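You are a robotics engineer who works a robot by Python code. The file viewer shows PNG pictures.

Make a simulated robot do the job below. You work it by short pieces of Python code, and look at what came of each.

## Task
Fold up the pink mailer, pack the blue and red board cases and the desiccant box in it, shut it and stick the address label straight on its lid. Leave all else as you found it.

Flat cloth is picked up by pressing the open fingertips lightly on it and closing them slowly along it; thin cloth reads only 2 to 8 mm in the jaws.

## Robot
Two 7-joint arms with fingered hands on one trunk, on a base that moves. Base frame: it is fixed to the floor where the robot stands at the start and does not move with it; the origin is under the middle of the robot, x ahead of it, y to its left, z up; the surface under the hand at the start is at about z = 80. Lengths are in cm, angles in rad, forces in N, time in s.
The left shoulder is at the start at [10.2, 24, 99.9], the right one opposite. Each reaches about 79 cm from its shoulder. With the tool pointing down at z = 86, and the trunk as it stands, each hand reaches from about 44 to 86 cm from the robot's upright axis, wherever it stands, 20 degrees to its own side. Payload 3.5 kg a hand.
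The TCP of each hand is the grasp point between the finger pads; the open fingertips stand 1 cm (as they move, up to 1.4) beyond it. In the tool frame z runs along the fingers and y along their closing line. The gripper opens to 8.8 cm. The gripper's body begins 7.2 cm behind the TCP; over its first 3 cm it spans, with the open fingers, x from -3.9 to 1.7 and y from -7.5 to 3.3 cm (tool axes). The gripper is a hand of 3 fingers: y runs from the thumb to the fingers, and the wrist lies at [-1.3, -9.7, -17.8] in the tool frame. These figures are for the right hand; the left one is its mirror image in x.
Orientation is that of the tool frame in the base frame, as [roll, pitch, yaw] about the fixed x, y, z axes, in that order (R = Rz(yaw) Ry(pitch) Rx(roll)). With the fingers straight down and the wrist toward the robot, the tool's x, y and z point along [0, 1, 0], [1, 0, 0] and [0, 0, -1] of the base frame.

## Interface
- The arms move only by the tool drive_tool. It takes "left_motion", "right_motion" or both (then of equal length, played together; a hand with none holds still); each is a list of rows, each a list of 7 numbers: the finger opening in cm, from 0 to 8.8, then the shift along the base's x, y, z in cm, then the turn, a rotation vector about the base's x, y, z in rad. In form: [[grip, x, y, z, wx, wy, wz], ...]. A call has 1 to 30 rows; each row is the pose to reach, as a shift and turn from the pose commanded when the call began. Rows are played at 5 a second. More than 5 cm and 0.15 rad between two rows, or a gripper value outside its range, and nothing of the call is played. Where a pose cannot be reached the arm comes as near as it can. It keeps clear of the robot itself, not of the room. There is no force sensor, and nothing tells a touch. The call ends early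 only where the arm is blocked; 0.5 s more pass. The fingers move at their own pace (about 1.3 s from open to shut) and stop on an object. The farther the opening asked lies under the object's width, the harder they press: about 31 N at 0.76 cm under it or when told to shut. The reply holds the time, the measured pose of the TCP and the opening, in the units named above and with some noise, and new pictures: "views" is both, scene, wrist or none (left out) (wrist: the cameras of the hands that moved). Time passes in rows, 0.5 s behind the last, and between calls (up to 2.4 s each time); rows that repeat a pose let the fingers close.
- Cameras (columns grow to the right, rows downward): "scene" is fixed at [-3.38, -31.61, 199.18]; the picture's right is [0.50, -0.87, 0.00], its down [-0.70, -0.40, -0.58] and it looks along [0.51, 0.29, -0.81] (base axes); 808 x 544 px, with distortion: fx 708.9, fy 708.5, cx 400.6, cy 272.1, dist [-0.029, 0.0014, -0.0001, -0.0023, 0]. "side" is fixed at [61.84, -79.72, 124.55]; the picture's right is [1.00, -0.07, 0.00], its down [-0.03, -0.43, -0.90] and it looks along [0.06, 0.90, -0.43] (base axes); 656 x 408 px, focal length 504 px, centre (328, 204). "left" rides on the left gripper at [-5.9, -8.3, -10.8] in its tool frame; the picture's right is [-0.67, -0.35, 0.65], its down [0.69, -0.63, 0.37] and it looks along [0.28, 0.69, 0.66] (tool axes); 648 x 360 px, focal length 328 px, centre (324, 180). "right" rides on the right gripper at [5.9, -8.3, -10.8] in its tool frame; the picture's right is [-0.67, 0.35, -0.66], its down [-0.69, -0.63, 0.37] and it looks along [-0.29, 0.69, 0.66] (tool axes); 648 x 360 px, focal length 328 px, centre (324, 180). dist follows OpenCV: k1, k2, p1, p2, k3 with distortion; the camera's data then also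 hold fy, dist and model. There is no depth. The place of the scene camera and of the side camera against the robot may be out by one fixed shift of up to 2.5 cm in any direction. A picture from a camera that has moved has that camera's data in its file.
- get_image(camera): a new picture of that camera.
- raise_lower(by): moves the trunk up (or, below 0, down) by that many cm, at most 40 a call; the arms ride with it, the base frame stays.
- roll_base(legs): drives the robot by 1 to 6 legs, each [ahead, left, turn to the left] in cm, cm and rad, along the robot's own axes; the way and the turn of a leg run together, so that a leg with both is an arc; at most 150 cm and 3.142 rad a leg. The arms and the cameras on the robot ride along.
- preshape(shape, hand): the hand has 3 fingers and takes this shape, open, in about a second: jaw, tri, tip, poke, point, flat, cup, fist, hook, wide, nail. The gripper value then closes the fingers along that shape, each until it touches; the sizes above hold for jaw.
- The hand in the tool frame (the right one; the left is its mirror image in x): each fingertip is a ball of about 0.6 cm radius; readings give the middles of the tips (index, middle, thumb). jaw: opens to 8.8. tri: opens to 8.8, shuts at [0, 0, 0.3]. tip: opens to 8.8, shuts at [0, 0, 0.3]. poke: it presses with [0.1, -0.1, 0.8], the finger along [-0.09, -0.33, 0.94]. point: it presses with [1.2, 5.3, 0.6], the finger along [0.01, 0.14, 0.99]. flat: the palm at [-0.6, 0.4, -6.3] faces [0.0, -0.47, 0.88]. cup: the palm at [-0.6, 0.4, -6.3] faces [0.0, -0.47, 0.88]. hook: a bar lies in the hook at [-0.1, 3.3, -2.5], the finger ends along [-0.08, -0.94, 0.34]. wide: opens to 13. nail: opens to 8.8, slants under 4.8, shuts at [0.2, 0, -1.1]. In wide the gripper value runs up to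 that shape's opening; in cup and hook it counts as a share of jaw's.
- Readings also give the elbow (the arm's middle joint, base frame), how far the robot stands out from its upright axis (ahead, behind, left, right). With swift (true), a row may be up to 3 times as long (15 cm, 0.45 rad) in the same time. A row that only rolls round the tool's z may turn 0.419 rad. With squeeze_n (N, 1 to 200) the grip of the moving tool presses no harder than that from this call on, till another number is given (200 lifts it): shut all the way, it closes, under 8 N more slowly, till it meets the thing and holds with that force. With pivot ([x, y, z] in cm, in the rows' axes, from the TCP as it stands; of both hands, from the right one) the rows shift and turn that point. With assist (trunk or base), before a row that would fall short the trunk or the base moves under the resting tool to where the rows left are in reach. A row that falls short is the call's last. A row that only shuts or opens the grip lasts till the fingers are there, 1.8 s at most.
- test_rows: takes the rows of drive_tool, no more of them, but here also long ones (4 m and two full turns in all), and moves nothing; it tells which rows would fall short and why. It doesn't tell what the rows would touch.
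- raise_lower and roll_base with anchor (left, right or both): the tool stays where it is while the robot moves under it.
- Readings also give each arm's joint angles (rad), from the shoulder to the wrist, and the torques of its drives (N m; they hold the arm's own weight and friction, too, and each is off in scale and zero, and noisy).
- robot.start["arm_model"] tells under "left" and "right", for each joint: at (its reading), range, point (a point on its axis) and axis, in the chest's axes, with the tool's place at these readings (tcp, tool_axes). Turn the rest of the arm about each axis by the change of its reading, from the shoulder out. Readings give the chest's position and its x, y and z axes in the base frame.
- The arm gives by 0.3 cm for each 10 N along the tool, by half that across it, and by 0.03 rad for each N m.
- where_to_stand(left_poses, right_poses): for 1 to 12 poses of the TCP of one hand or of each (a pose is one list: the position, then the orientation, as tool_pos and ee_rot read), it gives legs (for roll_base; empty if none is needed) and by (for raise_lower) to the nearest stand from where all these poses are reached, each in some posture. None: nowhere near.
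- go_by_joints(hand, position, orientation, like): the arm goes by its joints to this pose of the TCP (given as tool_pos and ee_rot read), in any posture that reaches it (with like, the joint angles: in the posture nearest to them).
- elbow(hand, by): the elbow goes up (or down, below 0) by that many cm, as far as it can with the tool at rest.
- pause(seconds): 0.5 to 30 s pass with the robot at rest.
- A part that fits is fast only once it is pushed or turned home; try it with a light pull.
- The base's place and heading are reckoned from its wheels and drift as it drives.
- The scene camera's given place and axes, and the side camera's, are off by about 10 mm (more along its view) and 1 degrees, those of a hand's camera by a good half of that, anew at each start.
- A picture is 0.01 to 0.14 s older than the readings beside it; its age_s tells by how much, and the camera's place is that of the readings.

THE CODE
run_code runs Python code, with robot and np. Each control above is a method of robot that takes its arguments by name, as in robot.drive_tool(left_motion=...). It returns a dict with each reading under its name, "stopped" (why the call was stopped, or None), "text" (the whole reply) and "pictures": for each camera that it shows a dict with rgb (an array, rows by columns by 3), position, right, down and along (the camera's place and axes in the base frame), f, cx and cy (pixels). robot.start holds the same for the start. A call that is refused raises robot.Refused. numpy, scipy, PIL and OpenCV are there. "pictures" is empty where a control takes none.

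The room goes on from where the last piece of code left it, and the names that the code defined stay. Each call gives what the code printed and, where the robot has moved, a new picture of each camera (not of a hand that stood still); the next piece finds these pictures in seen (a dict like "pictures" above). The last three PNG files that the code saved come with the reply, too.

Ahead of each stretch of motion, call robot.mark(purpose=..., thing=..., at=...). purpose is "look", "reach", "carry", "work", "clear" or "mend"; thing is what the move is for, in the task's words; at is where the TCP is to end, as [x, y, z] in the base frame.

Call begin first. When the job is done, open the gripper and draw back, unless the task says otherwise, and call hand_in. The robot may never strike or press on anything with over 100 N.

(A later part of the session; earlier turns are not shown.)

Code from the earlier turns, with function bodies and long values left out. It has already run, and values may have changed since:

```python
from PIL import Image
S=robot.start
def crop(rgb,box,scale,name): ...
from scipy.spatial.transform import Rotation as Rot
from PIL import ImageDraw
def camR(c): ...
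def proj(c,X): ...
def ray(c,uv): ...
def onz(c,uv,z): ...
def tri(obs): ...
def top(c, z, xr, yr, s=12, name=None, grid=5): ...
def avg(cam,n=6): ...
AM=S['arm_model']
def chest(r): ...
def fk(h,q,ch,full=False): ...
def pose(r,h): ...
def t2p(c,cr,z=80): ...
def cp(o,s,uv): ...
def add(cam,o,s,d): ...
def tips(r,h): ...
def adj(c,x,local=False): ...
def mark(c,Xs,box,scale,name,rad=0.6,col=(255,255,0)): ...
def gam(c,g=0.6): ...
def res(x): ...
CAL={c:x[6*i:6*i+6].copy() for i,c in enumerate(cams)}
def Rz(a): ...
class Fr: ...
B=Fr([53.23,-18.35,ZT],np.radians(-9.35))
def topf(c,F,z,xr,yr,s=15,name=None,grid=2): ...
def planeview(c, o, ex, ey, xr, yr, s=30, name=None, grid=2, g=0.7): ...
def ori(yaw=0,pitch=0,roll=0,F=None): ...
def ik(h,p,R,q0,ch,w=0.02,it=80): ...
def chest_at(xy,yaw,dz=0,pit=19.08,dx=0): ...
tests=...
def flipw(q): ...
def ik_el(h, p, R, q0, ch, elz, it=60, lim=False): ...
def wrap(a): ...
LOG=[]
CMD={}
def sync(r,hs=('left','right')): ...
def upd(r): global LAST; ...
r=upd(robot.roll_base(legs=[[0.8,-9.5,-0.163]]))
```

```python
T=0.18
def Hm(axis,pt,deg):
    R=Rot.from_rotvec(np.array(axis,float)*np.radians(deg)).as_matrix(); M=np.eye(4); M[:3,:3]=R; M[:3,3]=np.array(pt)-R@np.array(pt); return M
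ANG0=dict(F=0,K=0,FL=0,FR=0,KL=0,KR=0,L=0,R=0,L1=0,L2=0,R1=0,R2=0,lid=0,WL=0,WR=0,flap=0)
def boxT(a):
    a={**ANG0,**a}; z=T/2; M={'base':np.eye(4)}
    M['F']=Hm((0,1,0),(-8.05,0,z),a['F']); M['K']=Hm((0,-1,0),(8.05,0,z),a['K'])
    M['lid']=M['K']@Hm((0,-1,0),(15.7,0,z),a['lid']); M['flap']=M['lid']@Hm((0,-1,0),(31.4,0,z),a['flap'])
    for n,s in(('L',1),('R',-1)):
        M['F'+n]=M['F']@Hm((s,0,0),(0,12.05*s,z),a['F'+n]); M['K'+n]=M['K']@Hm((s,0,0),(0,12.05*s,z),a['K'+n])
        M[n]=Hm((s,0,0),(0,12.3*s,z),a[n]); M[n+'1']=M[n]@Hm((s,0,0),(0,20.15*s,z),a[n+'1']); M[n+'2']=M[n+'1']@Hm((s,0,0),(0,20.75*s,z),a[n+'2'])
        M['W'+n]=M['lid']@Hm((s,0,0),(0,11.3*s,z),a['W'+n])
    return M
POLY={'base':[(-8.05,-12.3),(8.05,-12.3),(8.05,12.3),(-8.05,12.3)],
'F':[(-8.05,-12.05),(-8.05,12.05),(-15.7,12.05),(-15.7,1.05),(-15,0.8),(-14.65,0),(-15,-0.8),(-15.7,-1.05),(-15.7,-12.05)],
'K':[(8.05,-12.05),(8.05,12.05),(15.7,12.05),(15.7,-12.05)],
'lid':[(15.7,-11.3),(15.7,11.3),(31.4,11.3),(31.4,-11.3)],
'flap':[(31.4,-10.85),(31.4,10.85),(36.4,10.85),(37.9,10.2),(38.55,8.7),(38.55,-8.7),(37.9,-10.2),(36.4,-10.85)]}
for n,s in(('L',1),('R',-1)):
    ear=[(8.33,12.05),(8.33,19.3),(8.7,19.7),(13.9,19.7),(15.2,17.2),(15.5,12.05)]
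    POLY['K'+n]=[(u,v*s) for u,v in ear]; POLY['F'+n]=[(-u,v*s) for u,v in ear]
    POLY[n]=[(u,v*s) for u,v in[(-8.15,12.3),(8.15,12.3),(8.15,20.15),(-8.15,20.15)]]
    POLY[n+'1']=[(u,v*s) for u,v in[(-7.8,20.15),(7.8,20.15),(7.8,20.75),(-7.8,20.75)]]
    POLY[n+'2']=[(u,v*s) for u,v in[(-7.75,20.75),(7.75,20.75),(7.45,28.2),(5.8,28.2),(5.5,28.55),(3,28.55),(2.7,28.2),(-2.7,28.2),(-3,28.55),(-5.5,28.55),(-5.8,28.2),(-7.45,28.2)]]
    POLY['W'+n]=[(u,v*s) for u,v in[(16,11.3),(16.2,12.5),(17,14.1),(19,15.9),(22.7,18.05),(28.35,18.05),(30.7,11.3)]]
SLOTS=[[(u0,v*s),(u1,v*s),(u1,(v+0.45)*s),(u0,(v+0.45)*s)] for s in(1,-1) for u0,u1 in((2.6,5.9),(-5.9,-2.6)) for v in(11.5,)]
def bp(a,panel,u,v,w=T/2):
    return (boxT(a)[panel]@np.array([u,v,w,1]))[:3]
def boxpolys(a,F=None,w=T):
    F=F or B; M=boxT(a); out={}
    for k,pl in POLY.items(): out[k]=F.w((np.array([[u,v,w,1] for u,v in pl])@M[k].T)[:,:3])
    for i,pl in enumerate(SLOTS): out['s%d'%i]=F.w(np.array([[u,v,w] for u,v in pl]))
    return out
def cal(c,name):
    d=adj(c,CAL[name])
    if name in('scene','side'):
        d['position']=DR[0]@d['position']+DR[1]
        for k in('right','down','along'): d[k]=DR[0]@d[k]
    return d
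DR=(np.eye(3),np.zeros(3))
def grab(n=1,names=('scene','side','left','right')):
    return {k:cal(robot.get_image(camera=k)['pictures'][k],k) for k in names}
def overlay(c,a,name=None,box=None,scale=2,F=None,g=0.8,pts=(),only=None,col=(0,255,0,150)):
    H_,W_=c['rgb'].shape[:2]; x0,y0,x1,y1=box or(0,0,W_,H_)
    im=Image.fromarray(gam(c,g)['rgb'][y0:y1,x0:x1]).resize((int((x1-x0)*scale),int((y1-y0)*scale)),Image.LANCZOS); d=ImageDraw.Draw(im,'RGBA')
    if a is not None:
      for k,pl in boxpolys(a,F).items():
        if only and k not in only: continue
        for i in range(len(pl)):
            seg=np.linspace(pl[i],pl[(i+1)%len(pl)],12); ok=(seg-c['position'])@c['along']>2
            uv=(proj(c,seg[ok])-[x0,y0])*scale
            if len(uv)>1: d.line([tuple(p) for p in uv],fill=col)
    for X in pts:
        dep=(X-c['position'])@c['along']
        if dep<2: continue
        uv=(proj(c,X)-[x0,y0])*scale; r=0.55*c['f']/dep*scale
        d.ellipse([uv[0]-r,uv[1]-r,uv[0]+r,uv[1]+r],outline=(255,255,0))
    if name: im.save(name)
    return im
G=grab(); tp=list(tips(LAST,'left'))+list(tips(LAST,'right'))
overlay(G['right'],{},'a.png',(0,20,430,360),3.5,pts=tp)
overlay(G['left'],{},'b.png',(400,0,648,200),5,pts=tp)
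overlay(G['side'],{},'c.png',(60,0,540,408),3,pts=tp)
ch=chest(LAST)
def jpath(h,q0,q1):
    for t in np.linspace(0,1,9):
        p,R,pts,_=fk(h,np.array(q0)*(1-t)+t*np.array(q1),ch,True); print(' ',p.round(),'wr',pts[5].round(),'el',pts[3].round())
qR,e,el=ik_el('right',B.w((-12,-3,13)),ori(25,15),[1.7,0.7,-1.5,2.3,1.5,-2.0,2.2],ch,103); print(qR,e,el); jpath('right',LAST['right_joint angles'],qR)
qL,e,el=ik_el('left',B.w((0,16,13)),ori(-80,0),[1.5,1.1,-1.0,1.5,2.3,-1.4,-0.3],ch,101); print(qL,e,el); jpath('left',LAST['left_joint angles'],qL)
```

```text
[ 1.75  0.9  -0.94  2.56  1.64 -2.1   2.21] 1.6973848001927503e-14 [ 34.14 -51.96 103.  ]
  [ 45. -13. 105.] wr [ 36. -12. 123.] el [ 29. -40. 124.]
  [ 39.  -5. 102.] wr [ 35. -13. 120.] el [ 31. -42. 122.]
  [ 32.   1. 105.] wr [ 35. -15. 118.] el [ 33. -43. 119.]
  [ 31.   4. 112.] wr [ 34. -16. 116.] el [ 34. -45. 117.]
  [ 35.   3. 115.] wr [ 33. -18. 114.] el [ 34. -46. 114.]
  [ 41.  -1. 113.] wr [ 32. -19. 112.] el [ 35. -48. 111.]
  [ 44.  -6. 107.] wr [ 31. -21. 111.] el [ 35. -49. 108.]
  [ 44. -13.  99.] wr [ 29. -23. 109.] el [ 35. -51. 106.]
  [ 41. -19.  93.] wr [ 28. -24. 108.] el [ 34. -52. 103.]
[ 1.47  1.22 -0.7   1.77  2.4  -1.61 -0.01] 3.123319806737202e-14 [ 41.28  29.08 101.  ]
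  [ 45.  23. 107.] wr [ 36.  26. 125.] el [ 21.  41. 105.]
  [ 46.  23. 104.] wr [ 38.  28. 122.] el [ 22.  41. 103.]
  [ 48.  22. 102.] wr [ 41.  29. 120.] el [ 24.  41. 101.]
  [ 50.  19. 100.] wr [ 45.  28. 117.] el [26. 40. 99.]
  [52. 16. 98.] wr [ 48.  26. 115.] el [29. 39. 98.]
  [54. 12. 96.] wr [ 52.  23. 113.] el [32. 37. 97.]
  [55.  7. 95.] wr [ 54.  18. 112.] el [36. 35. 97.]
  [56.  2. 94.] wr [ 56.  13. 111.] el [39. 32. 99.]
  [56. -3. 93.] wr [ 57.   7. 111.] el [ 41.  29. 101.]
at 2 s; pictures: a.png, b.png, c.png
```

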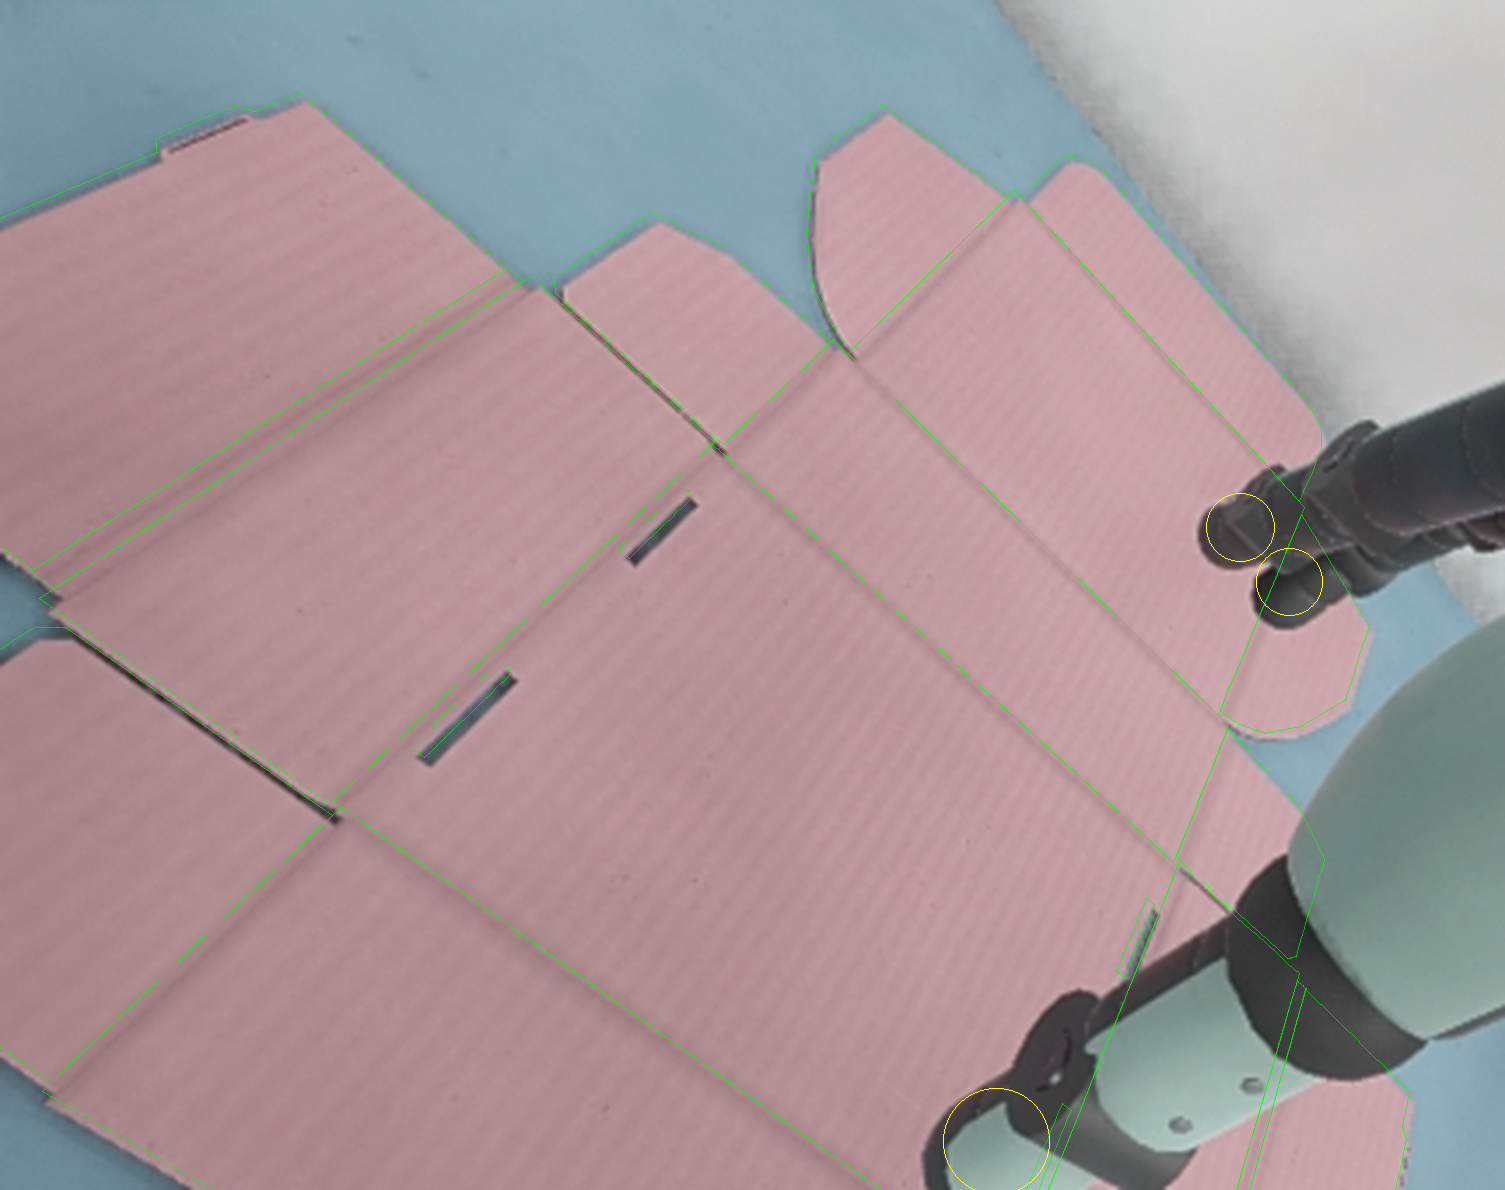

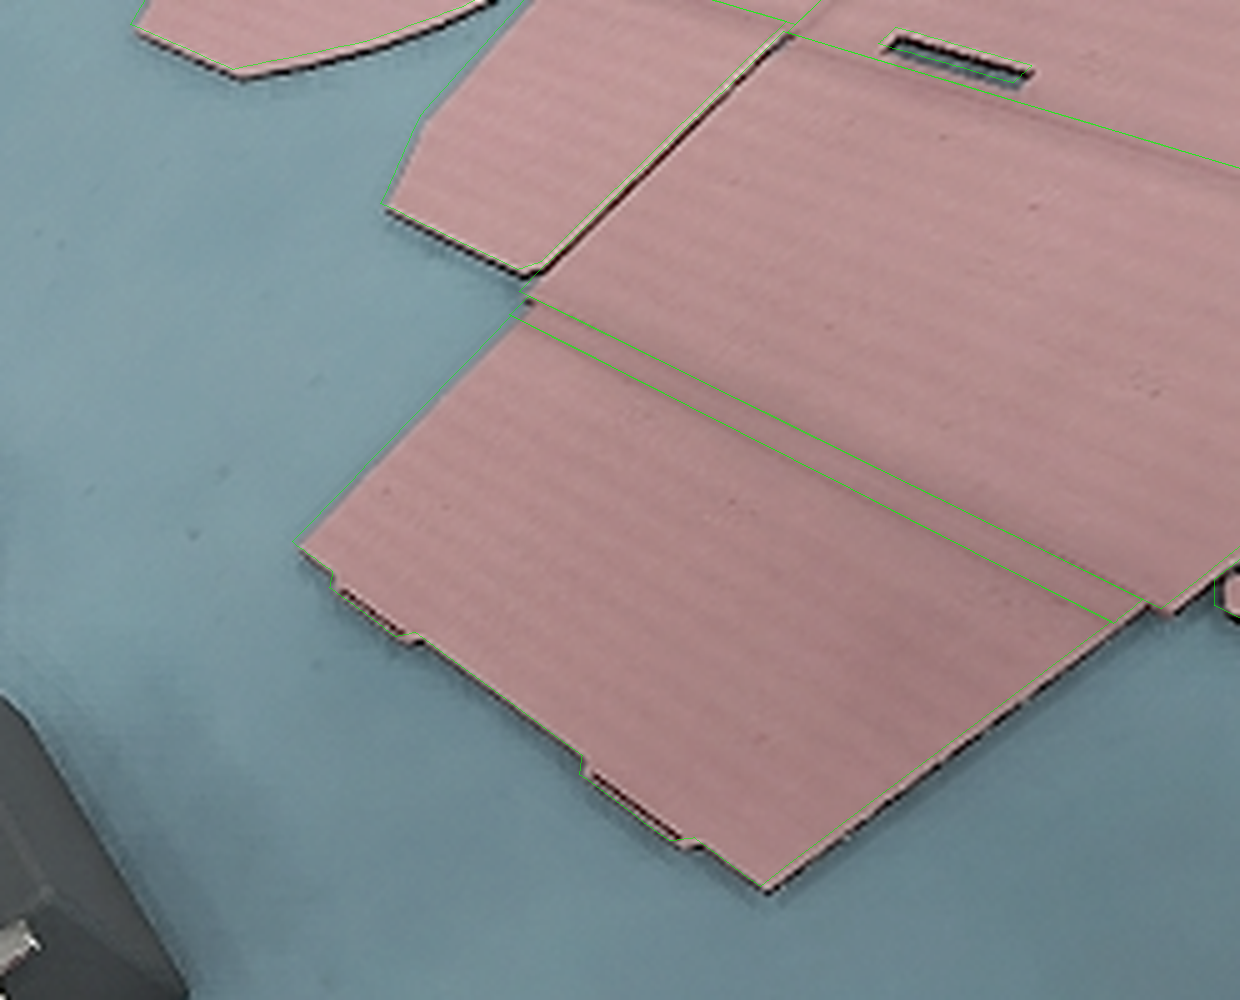

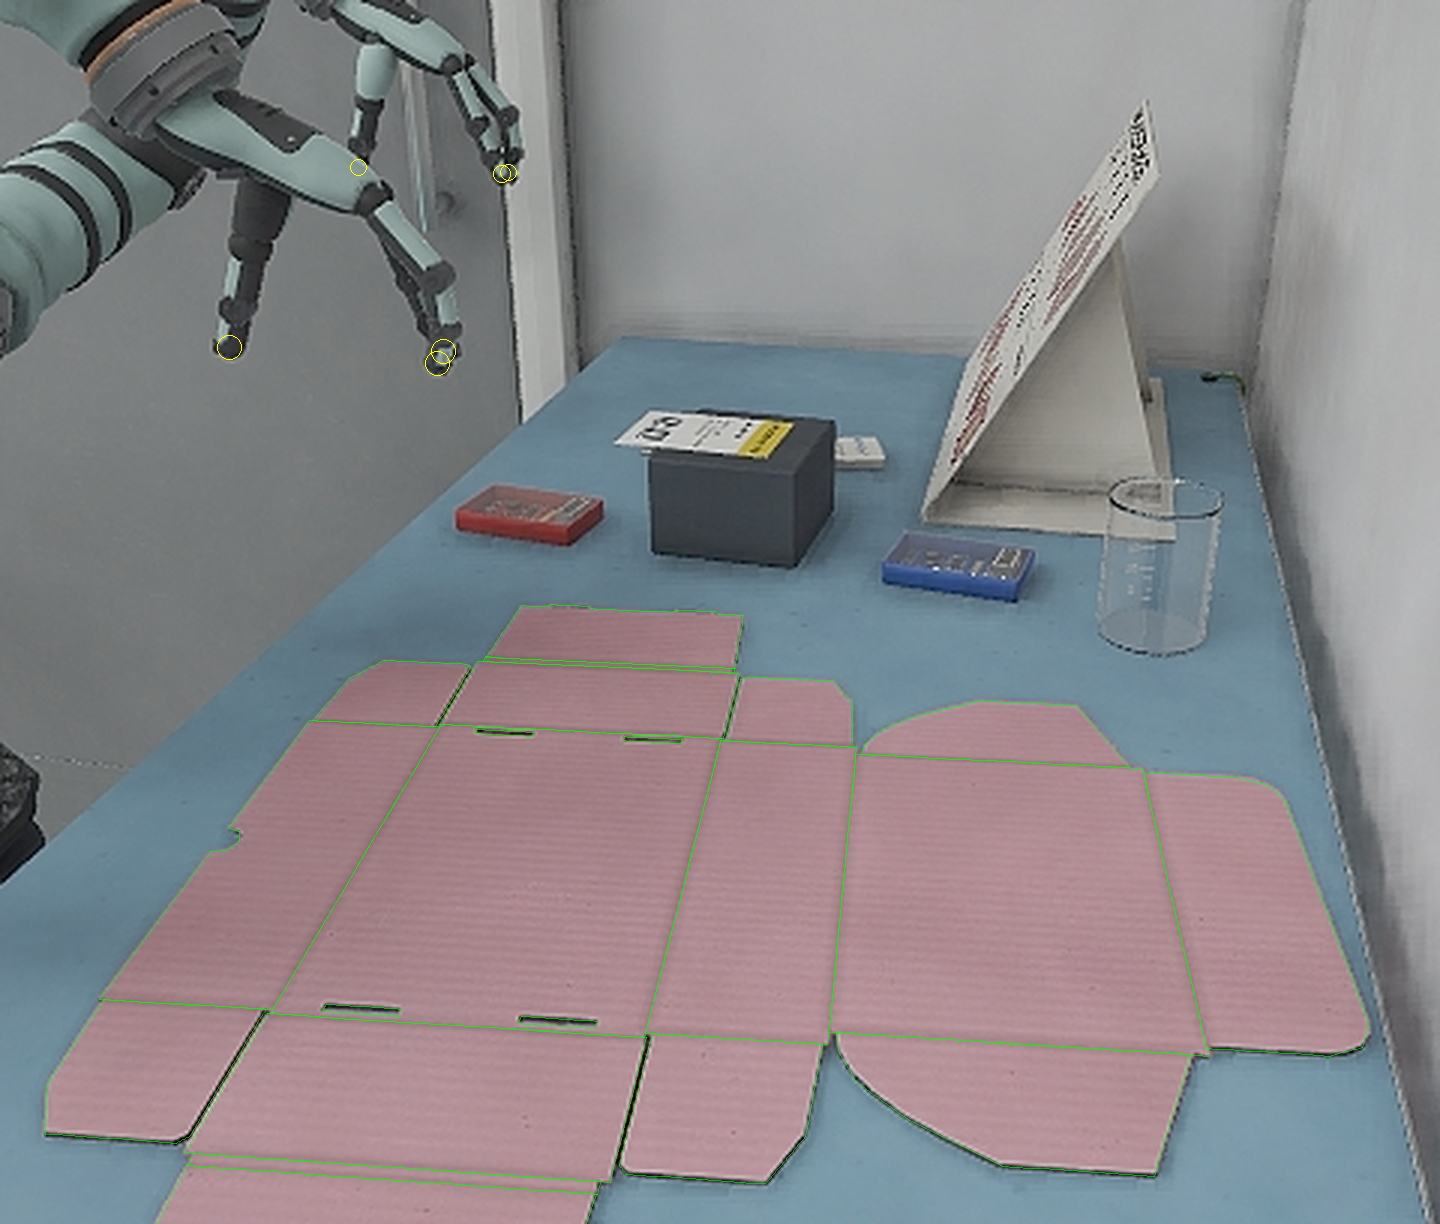

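```python
def eul(R): return Rot.from_matrix(R).as_euler('xyz').tolist()
def brief(r):
    print('t',r['time_s'],'stopped',r['stopped'])
    for h in('left','right'):
        p,R=pose(r,h); s=''
        if h in CMD: s='err(B) %s rot %s'%((p-CMD[h][0])@B.R,Rot.from_matrix(R@CMD[h][1].T).as_rotvec()@B.R*57.3)
        print(h,r[h+'_shape'],'tcp',B.l(p),s,'open',r[h+'_opening']); print('   tips',B.l(tips(r,h)).round(2).tolist(),'tool',r[h+'_fingertips'])
        print('   q',r[h+'_joint angles'],'tau',r[h+'_joint torques'],'elb',r[h+'_elbow'])
pR=B.w((-13,3.5,9)); RR=ori(0,12)
qR,e,el=ik_el('right',pR,RR,[1.7,0.7,-1.5,2.3,1.5,-2.0,2.2],ch,104); print(qR,e,el)
for w_,pt in((1.3,15),(1.3,25)): print(ik_el('right',B.w((-14,3.5,w_)),ori(0,pt),qR,ch,102))
jpath('right',LAST['right_joint angles'],qR)
```

```text
[ 1.95  0.46 -1.23  2.28  2.25 -2.88  3.36] 3.1646047445203467e-14 [ 39.17 -38.26 104.  ]
(array([ 1.93,  0.38, -1.52,  2.3 ,  1.88, -2.66,  3.36]), np.float64(3.085752145968225e-14), array([ 39.42, -36.3 , 102.  ]))
(array([ 2.  ,  0.29, -1.66,  2.31,  2.24, -3.14,  3.94]), np.float64(3.469370629170063e-12), array([ 39.39, -33.3 , 103.01]))
  [ 45. -13. 105.] wr [ 36. -12. 123.] el [ 29. -40. 124.]
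  [ 38.  -2. 102.] wr [ 36. -12. 119.] el [ 31. -40. 122.]
  [ 33.   6. 106.] wr [ 35. -11. 116.] el [ 33. -40. 120.]
  [ 35.   9. 111.] wr [ 34. -11. 114.] el [ 35. -39. 118.]
  [ 41.   8. 110.] wr [ 33. -11. 111.] el [ 36. -39. 115.]
  [ 45.   4. 104.] wr [ 32. -11. 109.] el [ 37. -39. 112.]
  [45. -3. 96.] wr [ 31. -11. 107.] el [ 38. -39. 110.]
  [43. -9. 91.] wr [ 29. -11. 106.] el [ 39. -38. 107.]
  [ 41. -13.  89.] wr [ 28. -12. 104.] el [ 39. -38. 104.]
at 2 s; pictures: none, as the robot has not moved
```

```python
# fast IK: wrist centre first (4 joints + elbow height), then the oblique wrist
def feas(h,p,R,ch,br=-1,elzs=None,verbose=False):
    rg=np.array(AM[h]['range']); best=None
    sh=ch[0][2]
    for elz in (elzs if elzs is not None else sh+np.array([-14,-7,0,7,14])):
        if elz<91: continue
        for j7 in (1.5,-1.5):
            q0=np.array([1.5,0.8,-1.2,1.5,-br*1.8,br*1.4,j7])
            q,e,el=ik_el(h,p,R,q0,ch,elz,it=30); q=wrap(q)
            if e<0.3 and q[5]*br>0:
                m=np.min(np.minimum(q-rg[:,0],rg[:,1]-q)); m=min(m,q[3]-0.35)
                if best is None or m>best[0]: best=(m,q,el)
                break
    return best
import time; t0=time.time()
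cp_,cR_=chest(LAST)
for dz in(0,12):
    ch=(cp_+[0,0,dz],cR_); print('dz',dz)
    for p_,os_ in[((-14,0,1),[(0,10),(30,10),(45,10),(150,-10),(180,-10),(180,-30)]),((-14,6,1),[(0,10),(30,10),(45,10)]),((-4,0,7),[(30,0),(180,-20)]),
                  ((0,-26,1),[(90,10),(70,10),(270,-10),(270,-30)]),((0,-12,4),[(90,0),(270,0),(270,-20)]),((21,-16,1),[(90,10),(45,10),(270,-10),(-45,-10),(0,-10)])]:
        for o in os_:
            b=feas('right',B.w(p_),ori(*o),ch)
            print(p_,o,None if b is None else 'm %.2f q %s el %s'%(b[0],b[1],b[2].round()))
print(time.time()-t0)
```

```text
dz 0
(-14, 0, 1) (0, 10) m -0.06 q [ 1.85  0.52 -1.47  2.4   1.83 -2.57 -3.06] el [ 39. -41. 101.]
(-14, 0, 1) (30, 10) m -0.00 q [ 2.32  0.72 -1.96  2.52  0.98 -1.41  2.55] el [ 35. -43. 115.]
(-14, 0, 1) (45, 10) m 0.00 q [ 2.31  0.84 -2.02  2.51  0.72 -1.08  2.23] el [ 34. -47. 115.]
(-14, 0, 1) (150, -10) m 0.44 q [ 1.55  0.6  -1.    1.87  2.42 -1.93 -0.42] el [ 36. -46.  94.]
(-14, 0, 1) (180, -10) m 0.23 q [ 1.81  0.6  -1.3   1.78  2.63 -1.89 -0.98] el [ 38. -44. 101.]
(-14, 0, 1) (180, -30) m 0.49 q [ 1.81  0.6  -1.26  2.02  2.29 -1.89 -0.73] el [ 38. -43. 101.]
(-14, 6, 1) (0, 10) m -0.05 q [ 2.41  0.31 -1.8   2.2   1.66 -1.79  3.06] el [ 36. -30. 115.]
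(-14, 6, 1) (30, 10) m 0.16 q [ 2.35  0.52 -1.88  2.35  1.1  -1.41  2.56] el [ 36. -37. 115.]
(-14, 6, 1) (45, 10) m 0.15 q [ 2.33  0.63 -1.93  2.36  0.85 -1.12  2.28] el [ 36. -40. 115.]
(-4, 0, 7) (30, 0) m 0.42 q [ 1.5   0.68 -0.83  2.09  1.59 -2.01  1.65] el [ 35. -48.  94.]
(-4, 0, 7) (180, -20) m 0.17 q [ 1.81  0.52 -1.05  1.48  2.7  -2.36 -0.86] el [ 39. -41. 101.]
(0, -26, 1) (90, 10) m 0.30 q [ 1.01  1.25 -0.53  1.59  2.56 -1.59 -0.68] el [ 20. -62.  94.]
(0, -26, 1) (70, 10) m 0.58 q [ 0.84  1.32 -0.4   1.79  2.28 -1.25 -0.44] el [ 17. -64.  94.]
(0, -26, 1) (270, -10) m 0.30 q [ 1.59  1.14 -1.17  1.86  2.36 -2.56 -2.66] el [ 29. -58. 101.]
(0, -26, 1) (270, -30) m 0.24 q [ 2.35  1.27 -2.23  1.86  2.24 -1.33  2.77] el [ 26. -57. 115.]
(0, -12, 4) (90, 0) m 0.63 q [ 1.32  0.98 -0.69  1.73  2.23 -1.61 -0.15] el [ 29. -57.  94.]
(0, -12, 4) (270, 0) m 0.21 q [ 2.05  0.71 -1.59  1.61  2.65 -2.56 -2.4 ] el [ 37. -45. 108.]
(0, -12, 4) (270, -20) m 0.29 q [ 1.71  0.85 -1.12  1.74  2.52 -2.58 -2.44] el [ 35. -51. 101.]
(21, -16, 1) (90, 10) None
(21, -16, 1) (45, 10) m 0.67 q [ 1.45  0.77 -0.75  1.02  1.78 -1.11 -0.12] el [ 34. -51.  94.]
(21, -16, 1) (270, -10) None
(21, -16, 1) (-45, -10) m 0.31 q [ 1.84  0.51 -1.3   0.66  1.65 -1.73  1.89] el [ 39. -41. 101.]
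(21, -16, 1) (0, -10) m 0.52 q [ 1.79  0.69 -1.28  0.87  1.7  -1.36  1.  ] el [ 37. -46. 101.]
dz 12
(-14, 0, 1) (0, 10) m 0.13 q [ 2.74 -0.27 -2.39  2.19  1.15 -1.08 -2.68] el [ 28. -14. 126.]
(-14, 0, 1) (30, 10) m 0.18 q [ 1.88  0.59 -2.03  2.34  0.68 -1.59  2.57] el [ 38. -43. 113.]
(-14, 0, 1) (45, 10) m 0.19 q [ 2.15  0.51 -2.31  2.32  0.33 -1.22  2.65] el [ 38. -39. 120.]
(-14, 0, 1) (150, -10) m 0.74 q [ 1.33  0.54 -1.11  1.78  2.11 -1.8  -0.64] el [ 34. -46.  99.]
(-14, 0, 1) (180, -10) m 0.55 q [ 1.37  0.43 -1.13  1.68  2.31 -2.13 -0.92] el [ 35. -42.  99.]
(-14, 0, 1) (180, -30) m 0.58 q [ 1.37  0.46 -1.2   1.93  1.95 -2.08 -0.75] el [ 35. -43.  99.]
(-14, 6, 1) (0, 10) m 0.06 q [ 2.81 -0.34 -2.3   2.01  1.34 -0.95 -2.9 ] el [ 26. -12. 125.]
(-14, 6, 1) (30, 10) m 0.33 q [ 1.93  0.4  -1.96  2.19  0.82 -1.59  2.58] el [ 39. -37. 113.]
(-14, 6, 1) (45, 10) m 0.32 q [ 2.19  0.34 -2.21  2.19  0.49 -1.19  2.64] el [ 39. -34. 120.]
(-4, 0, 7) (30, 0) m 0.45 q [ 1.27  0.65 -0.99  2.06  1.17 -1.74  1.5 ] el [ 32. -49.  99.]
(-4, 0, 7) (180, -20) m 0.52 q [ 1.61  0.47 -1.14  1.47  2.34 -2.12 -1.09] el [ 38. -42. 106.]
(0, -26, 1) (90, 10) m 0.50 q [ 0.84  1.05 -0.51  1.45  2.36 -1.53 -0.88] el [ 20. -60.  99.]
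(0, -26, 1) (70, 10) m 0.76 q [ 0.69  1.11 -0.44  1.66  2.1  -1.16 -0.65] el [ 16. -62.  99.]
(0, -26, 1) (270, -10) m 0.14 q [ 1.36  1.02 -1.2   1.76  1.91 -2.27 -2.87] el [ 29. -57. 106.]
(0, -26, 1) (270, -30) m 0.19 q [ 2.01  1.16 -2.15  1.78  1.95 -1.1   2.81] el [ 29. -56. 120.]
(0, -12, 4) (90, 0) m 0.85 q [ 1.09  0.86 -0.7   1.66  1.99 -1.48 -0.36] el [ 27. -55.  99.]
(0, -12, 4) (270, 0) m 0.43 q [ 1.85  0.6  -1.69  1.53  2.27 -2.26 -2.57] el [ 38. -43. 113.]
(0, -12, 4) (270, -20) m 0.33 q [ 1.5   0.77 -1.19  1.7   2.06 -2.28 -2.67] el [ 34. -51. 106.]
(21, -16, 1) (90, 10) None
(21, -16, 1) (45, 10) m 0.47 q [ 1.53  0.74 -1.4   0.82  2.32 -0.63 -0.61] el [ 35. -49. 106.]
(21, -16, 1) (270, -10) None
(21, -16, 1) (-45, -10) m -0.02 q [ 1.65  0.28 -1.05  0.33  1.23 -1.46  1.68] el [ 39. -36. 106.]
(21, -16, 1) (0, -10) m 0.35 q [ 1.59  0.54 -1.22  0.7   1.48 -1.15  0.89] el [ 37. -44. 106.]
8.217161417007446
at 2 s; pictures: none, as the robot has not moved
```

```python
ch=chest(LAST)
pR=B.w((-13,-5,10)); RR=ori(170,-15)
b=feas('right',pR,RR,ch,elzs=[103]); print(b); qR=b[1]
jpath('right',LAST['right_joint angles'],qR)
robot.mark(purpose='reach',thing='pink mailer, front wall',at=pR.tolist())
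try:
    r=upd(robot.go_by_joints(hand='right',position=pR.tolist(),orientation=eul(RR),like=qR.tolist())); CMD['right']=(pR,RR); brief(r)
except robot.Refused as e: print('refused',e)
```

```text
(np.float64(0.046215796752518745), array([ 1.81,  0.77, -1.02,  1.91,  2.82, -2.15, -0.61]), array([ 36.3 , -48.25, 103.  ]))
  [ 45. -13. 105.] wr [ 36. -12. 123.] el [ 29. -40. 124.]
  [ 38.  -4. 103.] wr [ 37. -13. 121.] el [ 31. -41. 122.]
  [ 33.   3. 109.] wr [ 38. -14. 120.] el [ 33. -42. 119.]
  [ 37.   5. 118.] wr [ 39. -15. 118.] el [ 34. -43. 117.]
  [ 47.   3. 120.] wr [ 41. -16. 117.] el [ 35. -44. 114.]
  [ 56.  -3. 113.] wr [ 42. -17. 115.] el [ 36. -45. 111.]
  [ 56.  -9. 101.] wr [ 43. -19. 113.] el [ 36. -46. 109.]
  [ 48. -15.  92.] wr [ 44. -20. 112.] el [ 36. -47. 106.]
  [ 40. -21.  90.] wr [ 45. -22. 110.] el [ 36. -48. 103.]
t 6.9 stopped None
left jaw tcp [-14.73  40.22  26.3 ] err(B) [-0.16  0.33 -0.14] rot [-0.11  0.    0.23] open 8.77
   tips [[-9.78, 39.74, 26.11], [-9.74, 41.15, 25.98], [-19.66, 40.25, 26.22]] tool [[-0.46, 4.95, 0.18], [0.95, 4.99, 0.31], [0.01, -4.93, 0.09]]
   q [-0.218, 1.656, 1.41, 2.049, 2.492, -2.138, 1.29] tau [1.85, 8.41, 4.64, -1.68, -0.13, 0.2, 0.02] elb [20.08, 41.61, 104.94]
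right jaw tcp [-13.01  -5.     9.9 ] err(B) [-0.01 -0.   -0.1 ] rot [-0.18  0.28  0.03] open 8.76
   tips [[-17.74, -4.69, 8.48], [-17.6, -3.34, 8.3], [-8.29, -5.82, 11.0]] tool [[0.51, 4.92, 0.17], [-0.85, 5.06, 0.32], [0.0, -4.91, 0.16]]
   q [1.819, 0.791, -1.033, 1.922, 2.819, -2.122, -0.628] tau [11.49, 3.98, 6.21, -1.1, 0.26, 0.11, -0.07] elb [35.85, -48.55, 103.66]
at 7 s; pictures: scene, right, left, side
```

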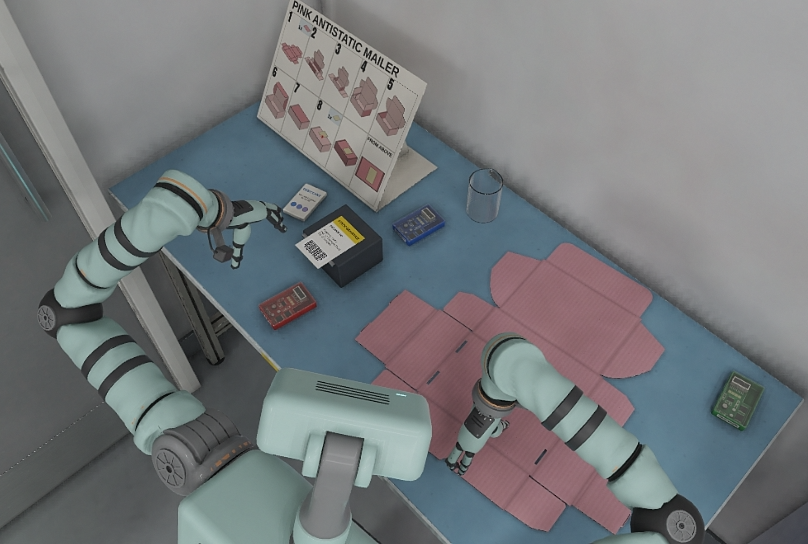

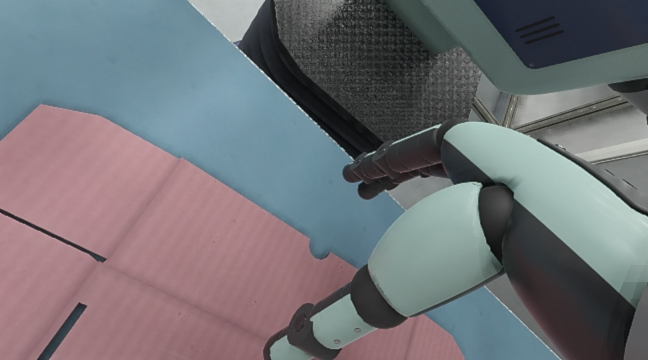

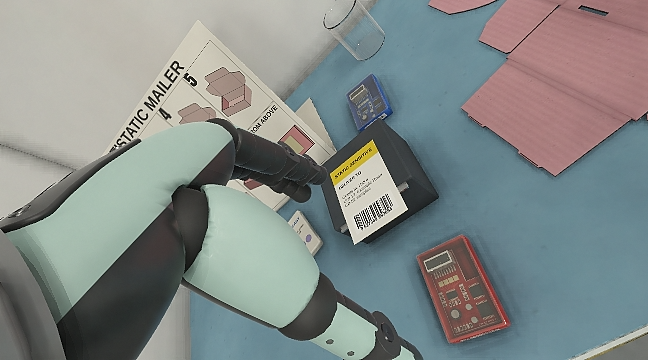

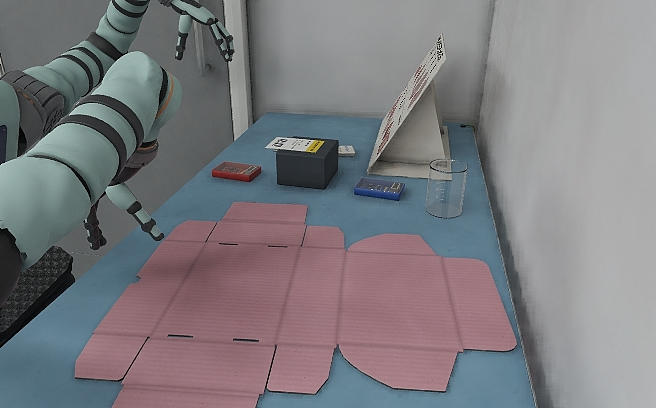

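```python
ch=chest(LAST)
pL=B.w((0,12.5,5)); RL=ori(-80,0)
b=feas('left',pL,RL,ch,elzs=[101]); print(b); qL=b[1]
jpath('left',LAST['left_joint angles'],qL)
robot.mark(purpose='reach',thing='pink mailer, base',at=pL.tolist())
r=upd(robot.go_by_joints(hand='left',position=pL.tolist(),orientation=eul(RL),like=qL.tolist())); CMD['left']=(pL,RL); brief(r)
robot.mark(purpose='reach',thing='pink mailer, front wall',at=B.w((-14,-5,1.5)).tolist())
r=upd(robot.preshape(shape='nail',hand='right')); brief(r)
G=grab(); tp=list(tips(LAST,'left'))+list(tips(LAST,'right'))
overlay(G['right'],{},'a.png',None,2.2,pts=tp)
overlay(G['left'],{},'b.png',None,2.2,pts=tp)
overlay(G['side'],{},'c.png',(60,120,330,340),5,pts=tp)
```

```text
(np.float64(0.6498594260831454), array([ 1.53,  1.2 , -1.03,  1.82,  2.21, -1.24, -0.15]), array([ 41.84,  28.38, 101.  ]))
  [ 45.  24. 107.] wr [ 35.  27. 125.] el [ 20.  42. 105.]
  [ 47.  23. 103.] wr [ 39.  28. 121.] el [ 22.  42. 103.]
  [ 49.  21. 100.] wr [ 43.  28. 118.] el [ 24.  41. 100.]
  [51. 18. 97.] wr [ 46.  27. 114.] el [26. 40. 98.]
  [53. 13. 94.] wr [ 50.  24. 111.] el [30. 39. 97.]
  [55.  8. 92.] wr [ 53.  20. 108.] el [33. 37. 97.]
  [55.  3. 90.] wr [ 55.  14. 106.] el [36. 34. 97.]
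  [55. -2. 87.] wr [ 56.   9. 104.] el [39. 31. 99.]
  [55. -6. 85.] wr [ 56.   4. 103.] el [ 42.  28. 101.]
t 10.2 stopped None
left jaw tcp [ 0.08 12.7   4.64] err(B) [ 0.08  0.2  -0.36] rot [-0.02 -0.06 -0.08] open 8.78
   tips [[0.48, 7.75, 4.46], [1.87, 7.95, 4.33], [-0.76, 17.56, 4.55]] tool [[-0.46, 4.95, 0.18], [0.95, 4.99, 0.31], [0.01, -4.93, 0.09]]
   q [1.504, 1.201, -0.997, 1.847, 2.197, -1.251, -0.131] tau [11.94, 4.79, 6.78, 0.03, 0.31, 0.33, 0.05] elb [41.91, 28.64, 100.73]
right jaw tcp [-13.02  -5.02   9.87] err(B) [-0.02 -0.02 -0.13] rot [-0.3   0.3   0.03] open 8.76
   tips [[-17.75, -4.72, 8.46], [-17.61, -3.36, 8.27], [-8.3, -5.84, 10.97]] tool [[0.51, 4.92, 0.17], [-0.85, 5.06, 0.32], [0.0, -4.91, 0.16]]
   q [1.815, 0.787, -1.03, 1.923, 2.819, -2.126, -0.621] tau [12.16, 3.76, 6.38, -1.63, 0.33, -0.01, -0.05] elb [36.04, -48.45, 103.67]
t 11.1 stopped None
left jaw tcp [ 0.11 12.66  4.66] err(B) [ 0.11  0.16 -0.34] rot [ 0.03  0.01 -0.08] open 8.78
   tips [[0.51, 7.7, 4.48], [1.9, 7.9, 4.35], [-0.73, 17.51, 4.57]] tool [[-0.46, 4.95, 0.18], [0.95, 4.99, 0.31], [0.01, -4.93, 0.09]]
   q [1.506, 1.199, -0.997, 1.845, 2.199, -1.253, -0.127] tau [11.69, 5.36, 7.07, 0.16, 0.24, 0.33, 0.04] elb [41.91, 28.64, 100.73]
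right nail tcp [-13.    -5.03   9.89] err(B) [ 0.   -0.03 -0.11] rot [-0.18  0.28  0.03] open 8.58
   tips [[-17.52, -4.3, 8.43], [-13.47, -4.14, 13.33], [-8.28, -5.85, 10.99]] tool [[0.06, 4.8, 0.25], [-0.78, -0.28, -3.49], [0.0, -4.91, 0.16]]
   q [1.815, 0.787, -1.03, 1.923, 2.819, -2.126, -0.621] tau [11.94, 3.54, 5.92, -1.06, 0.24, 0.11, -0.01] elb [35.67, -48.36, 103.86]
at 11 s; pictures: scene, left, side, a.png, b.png, c.png
```

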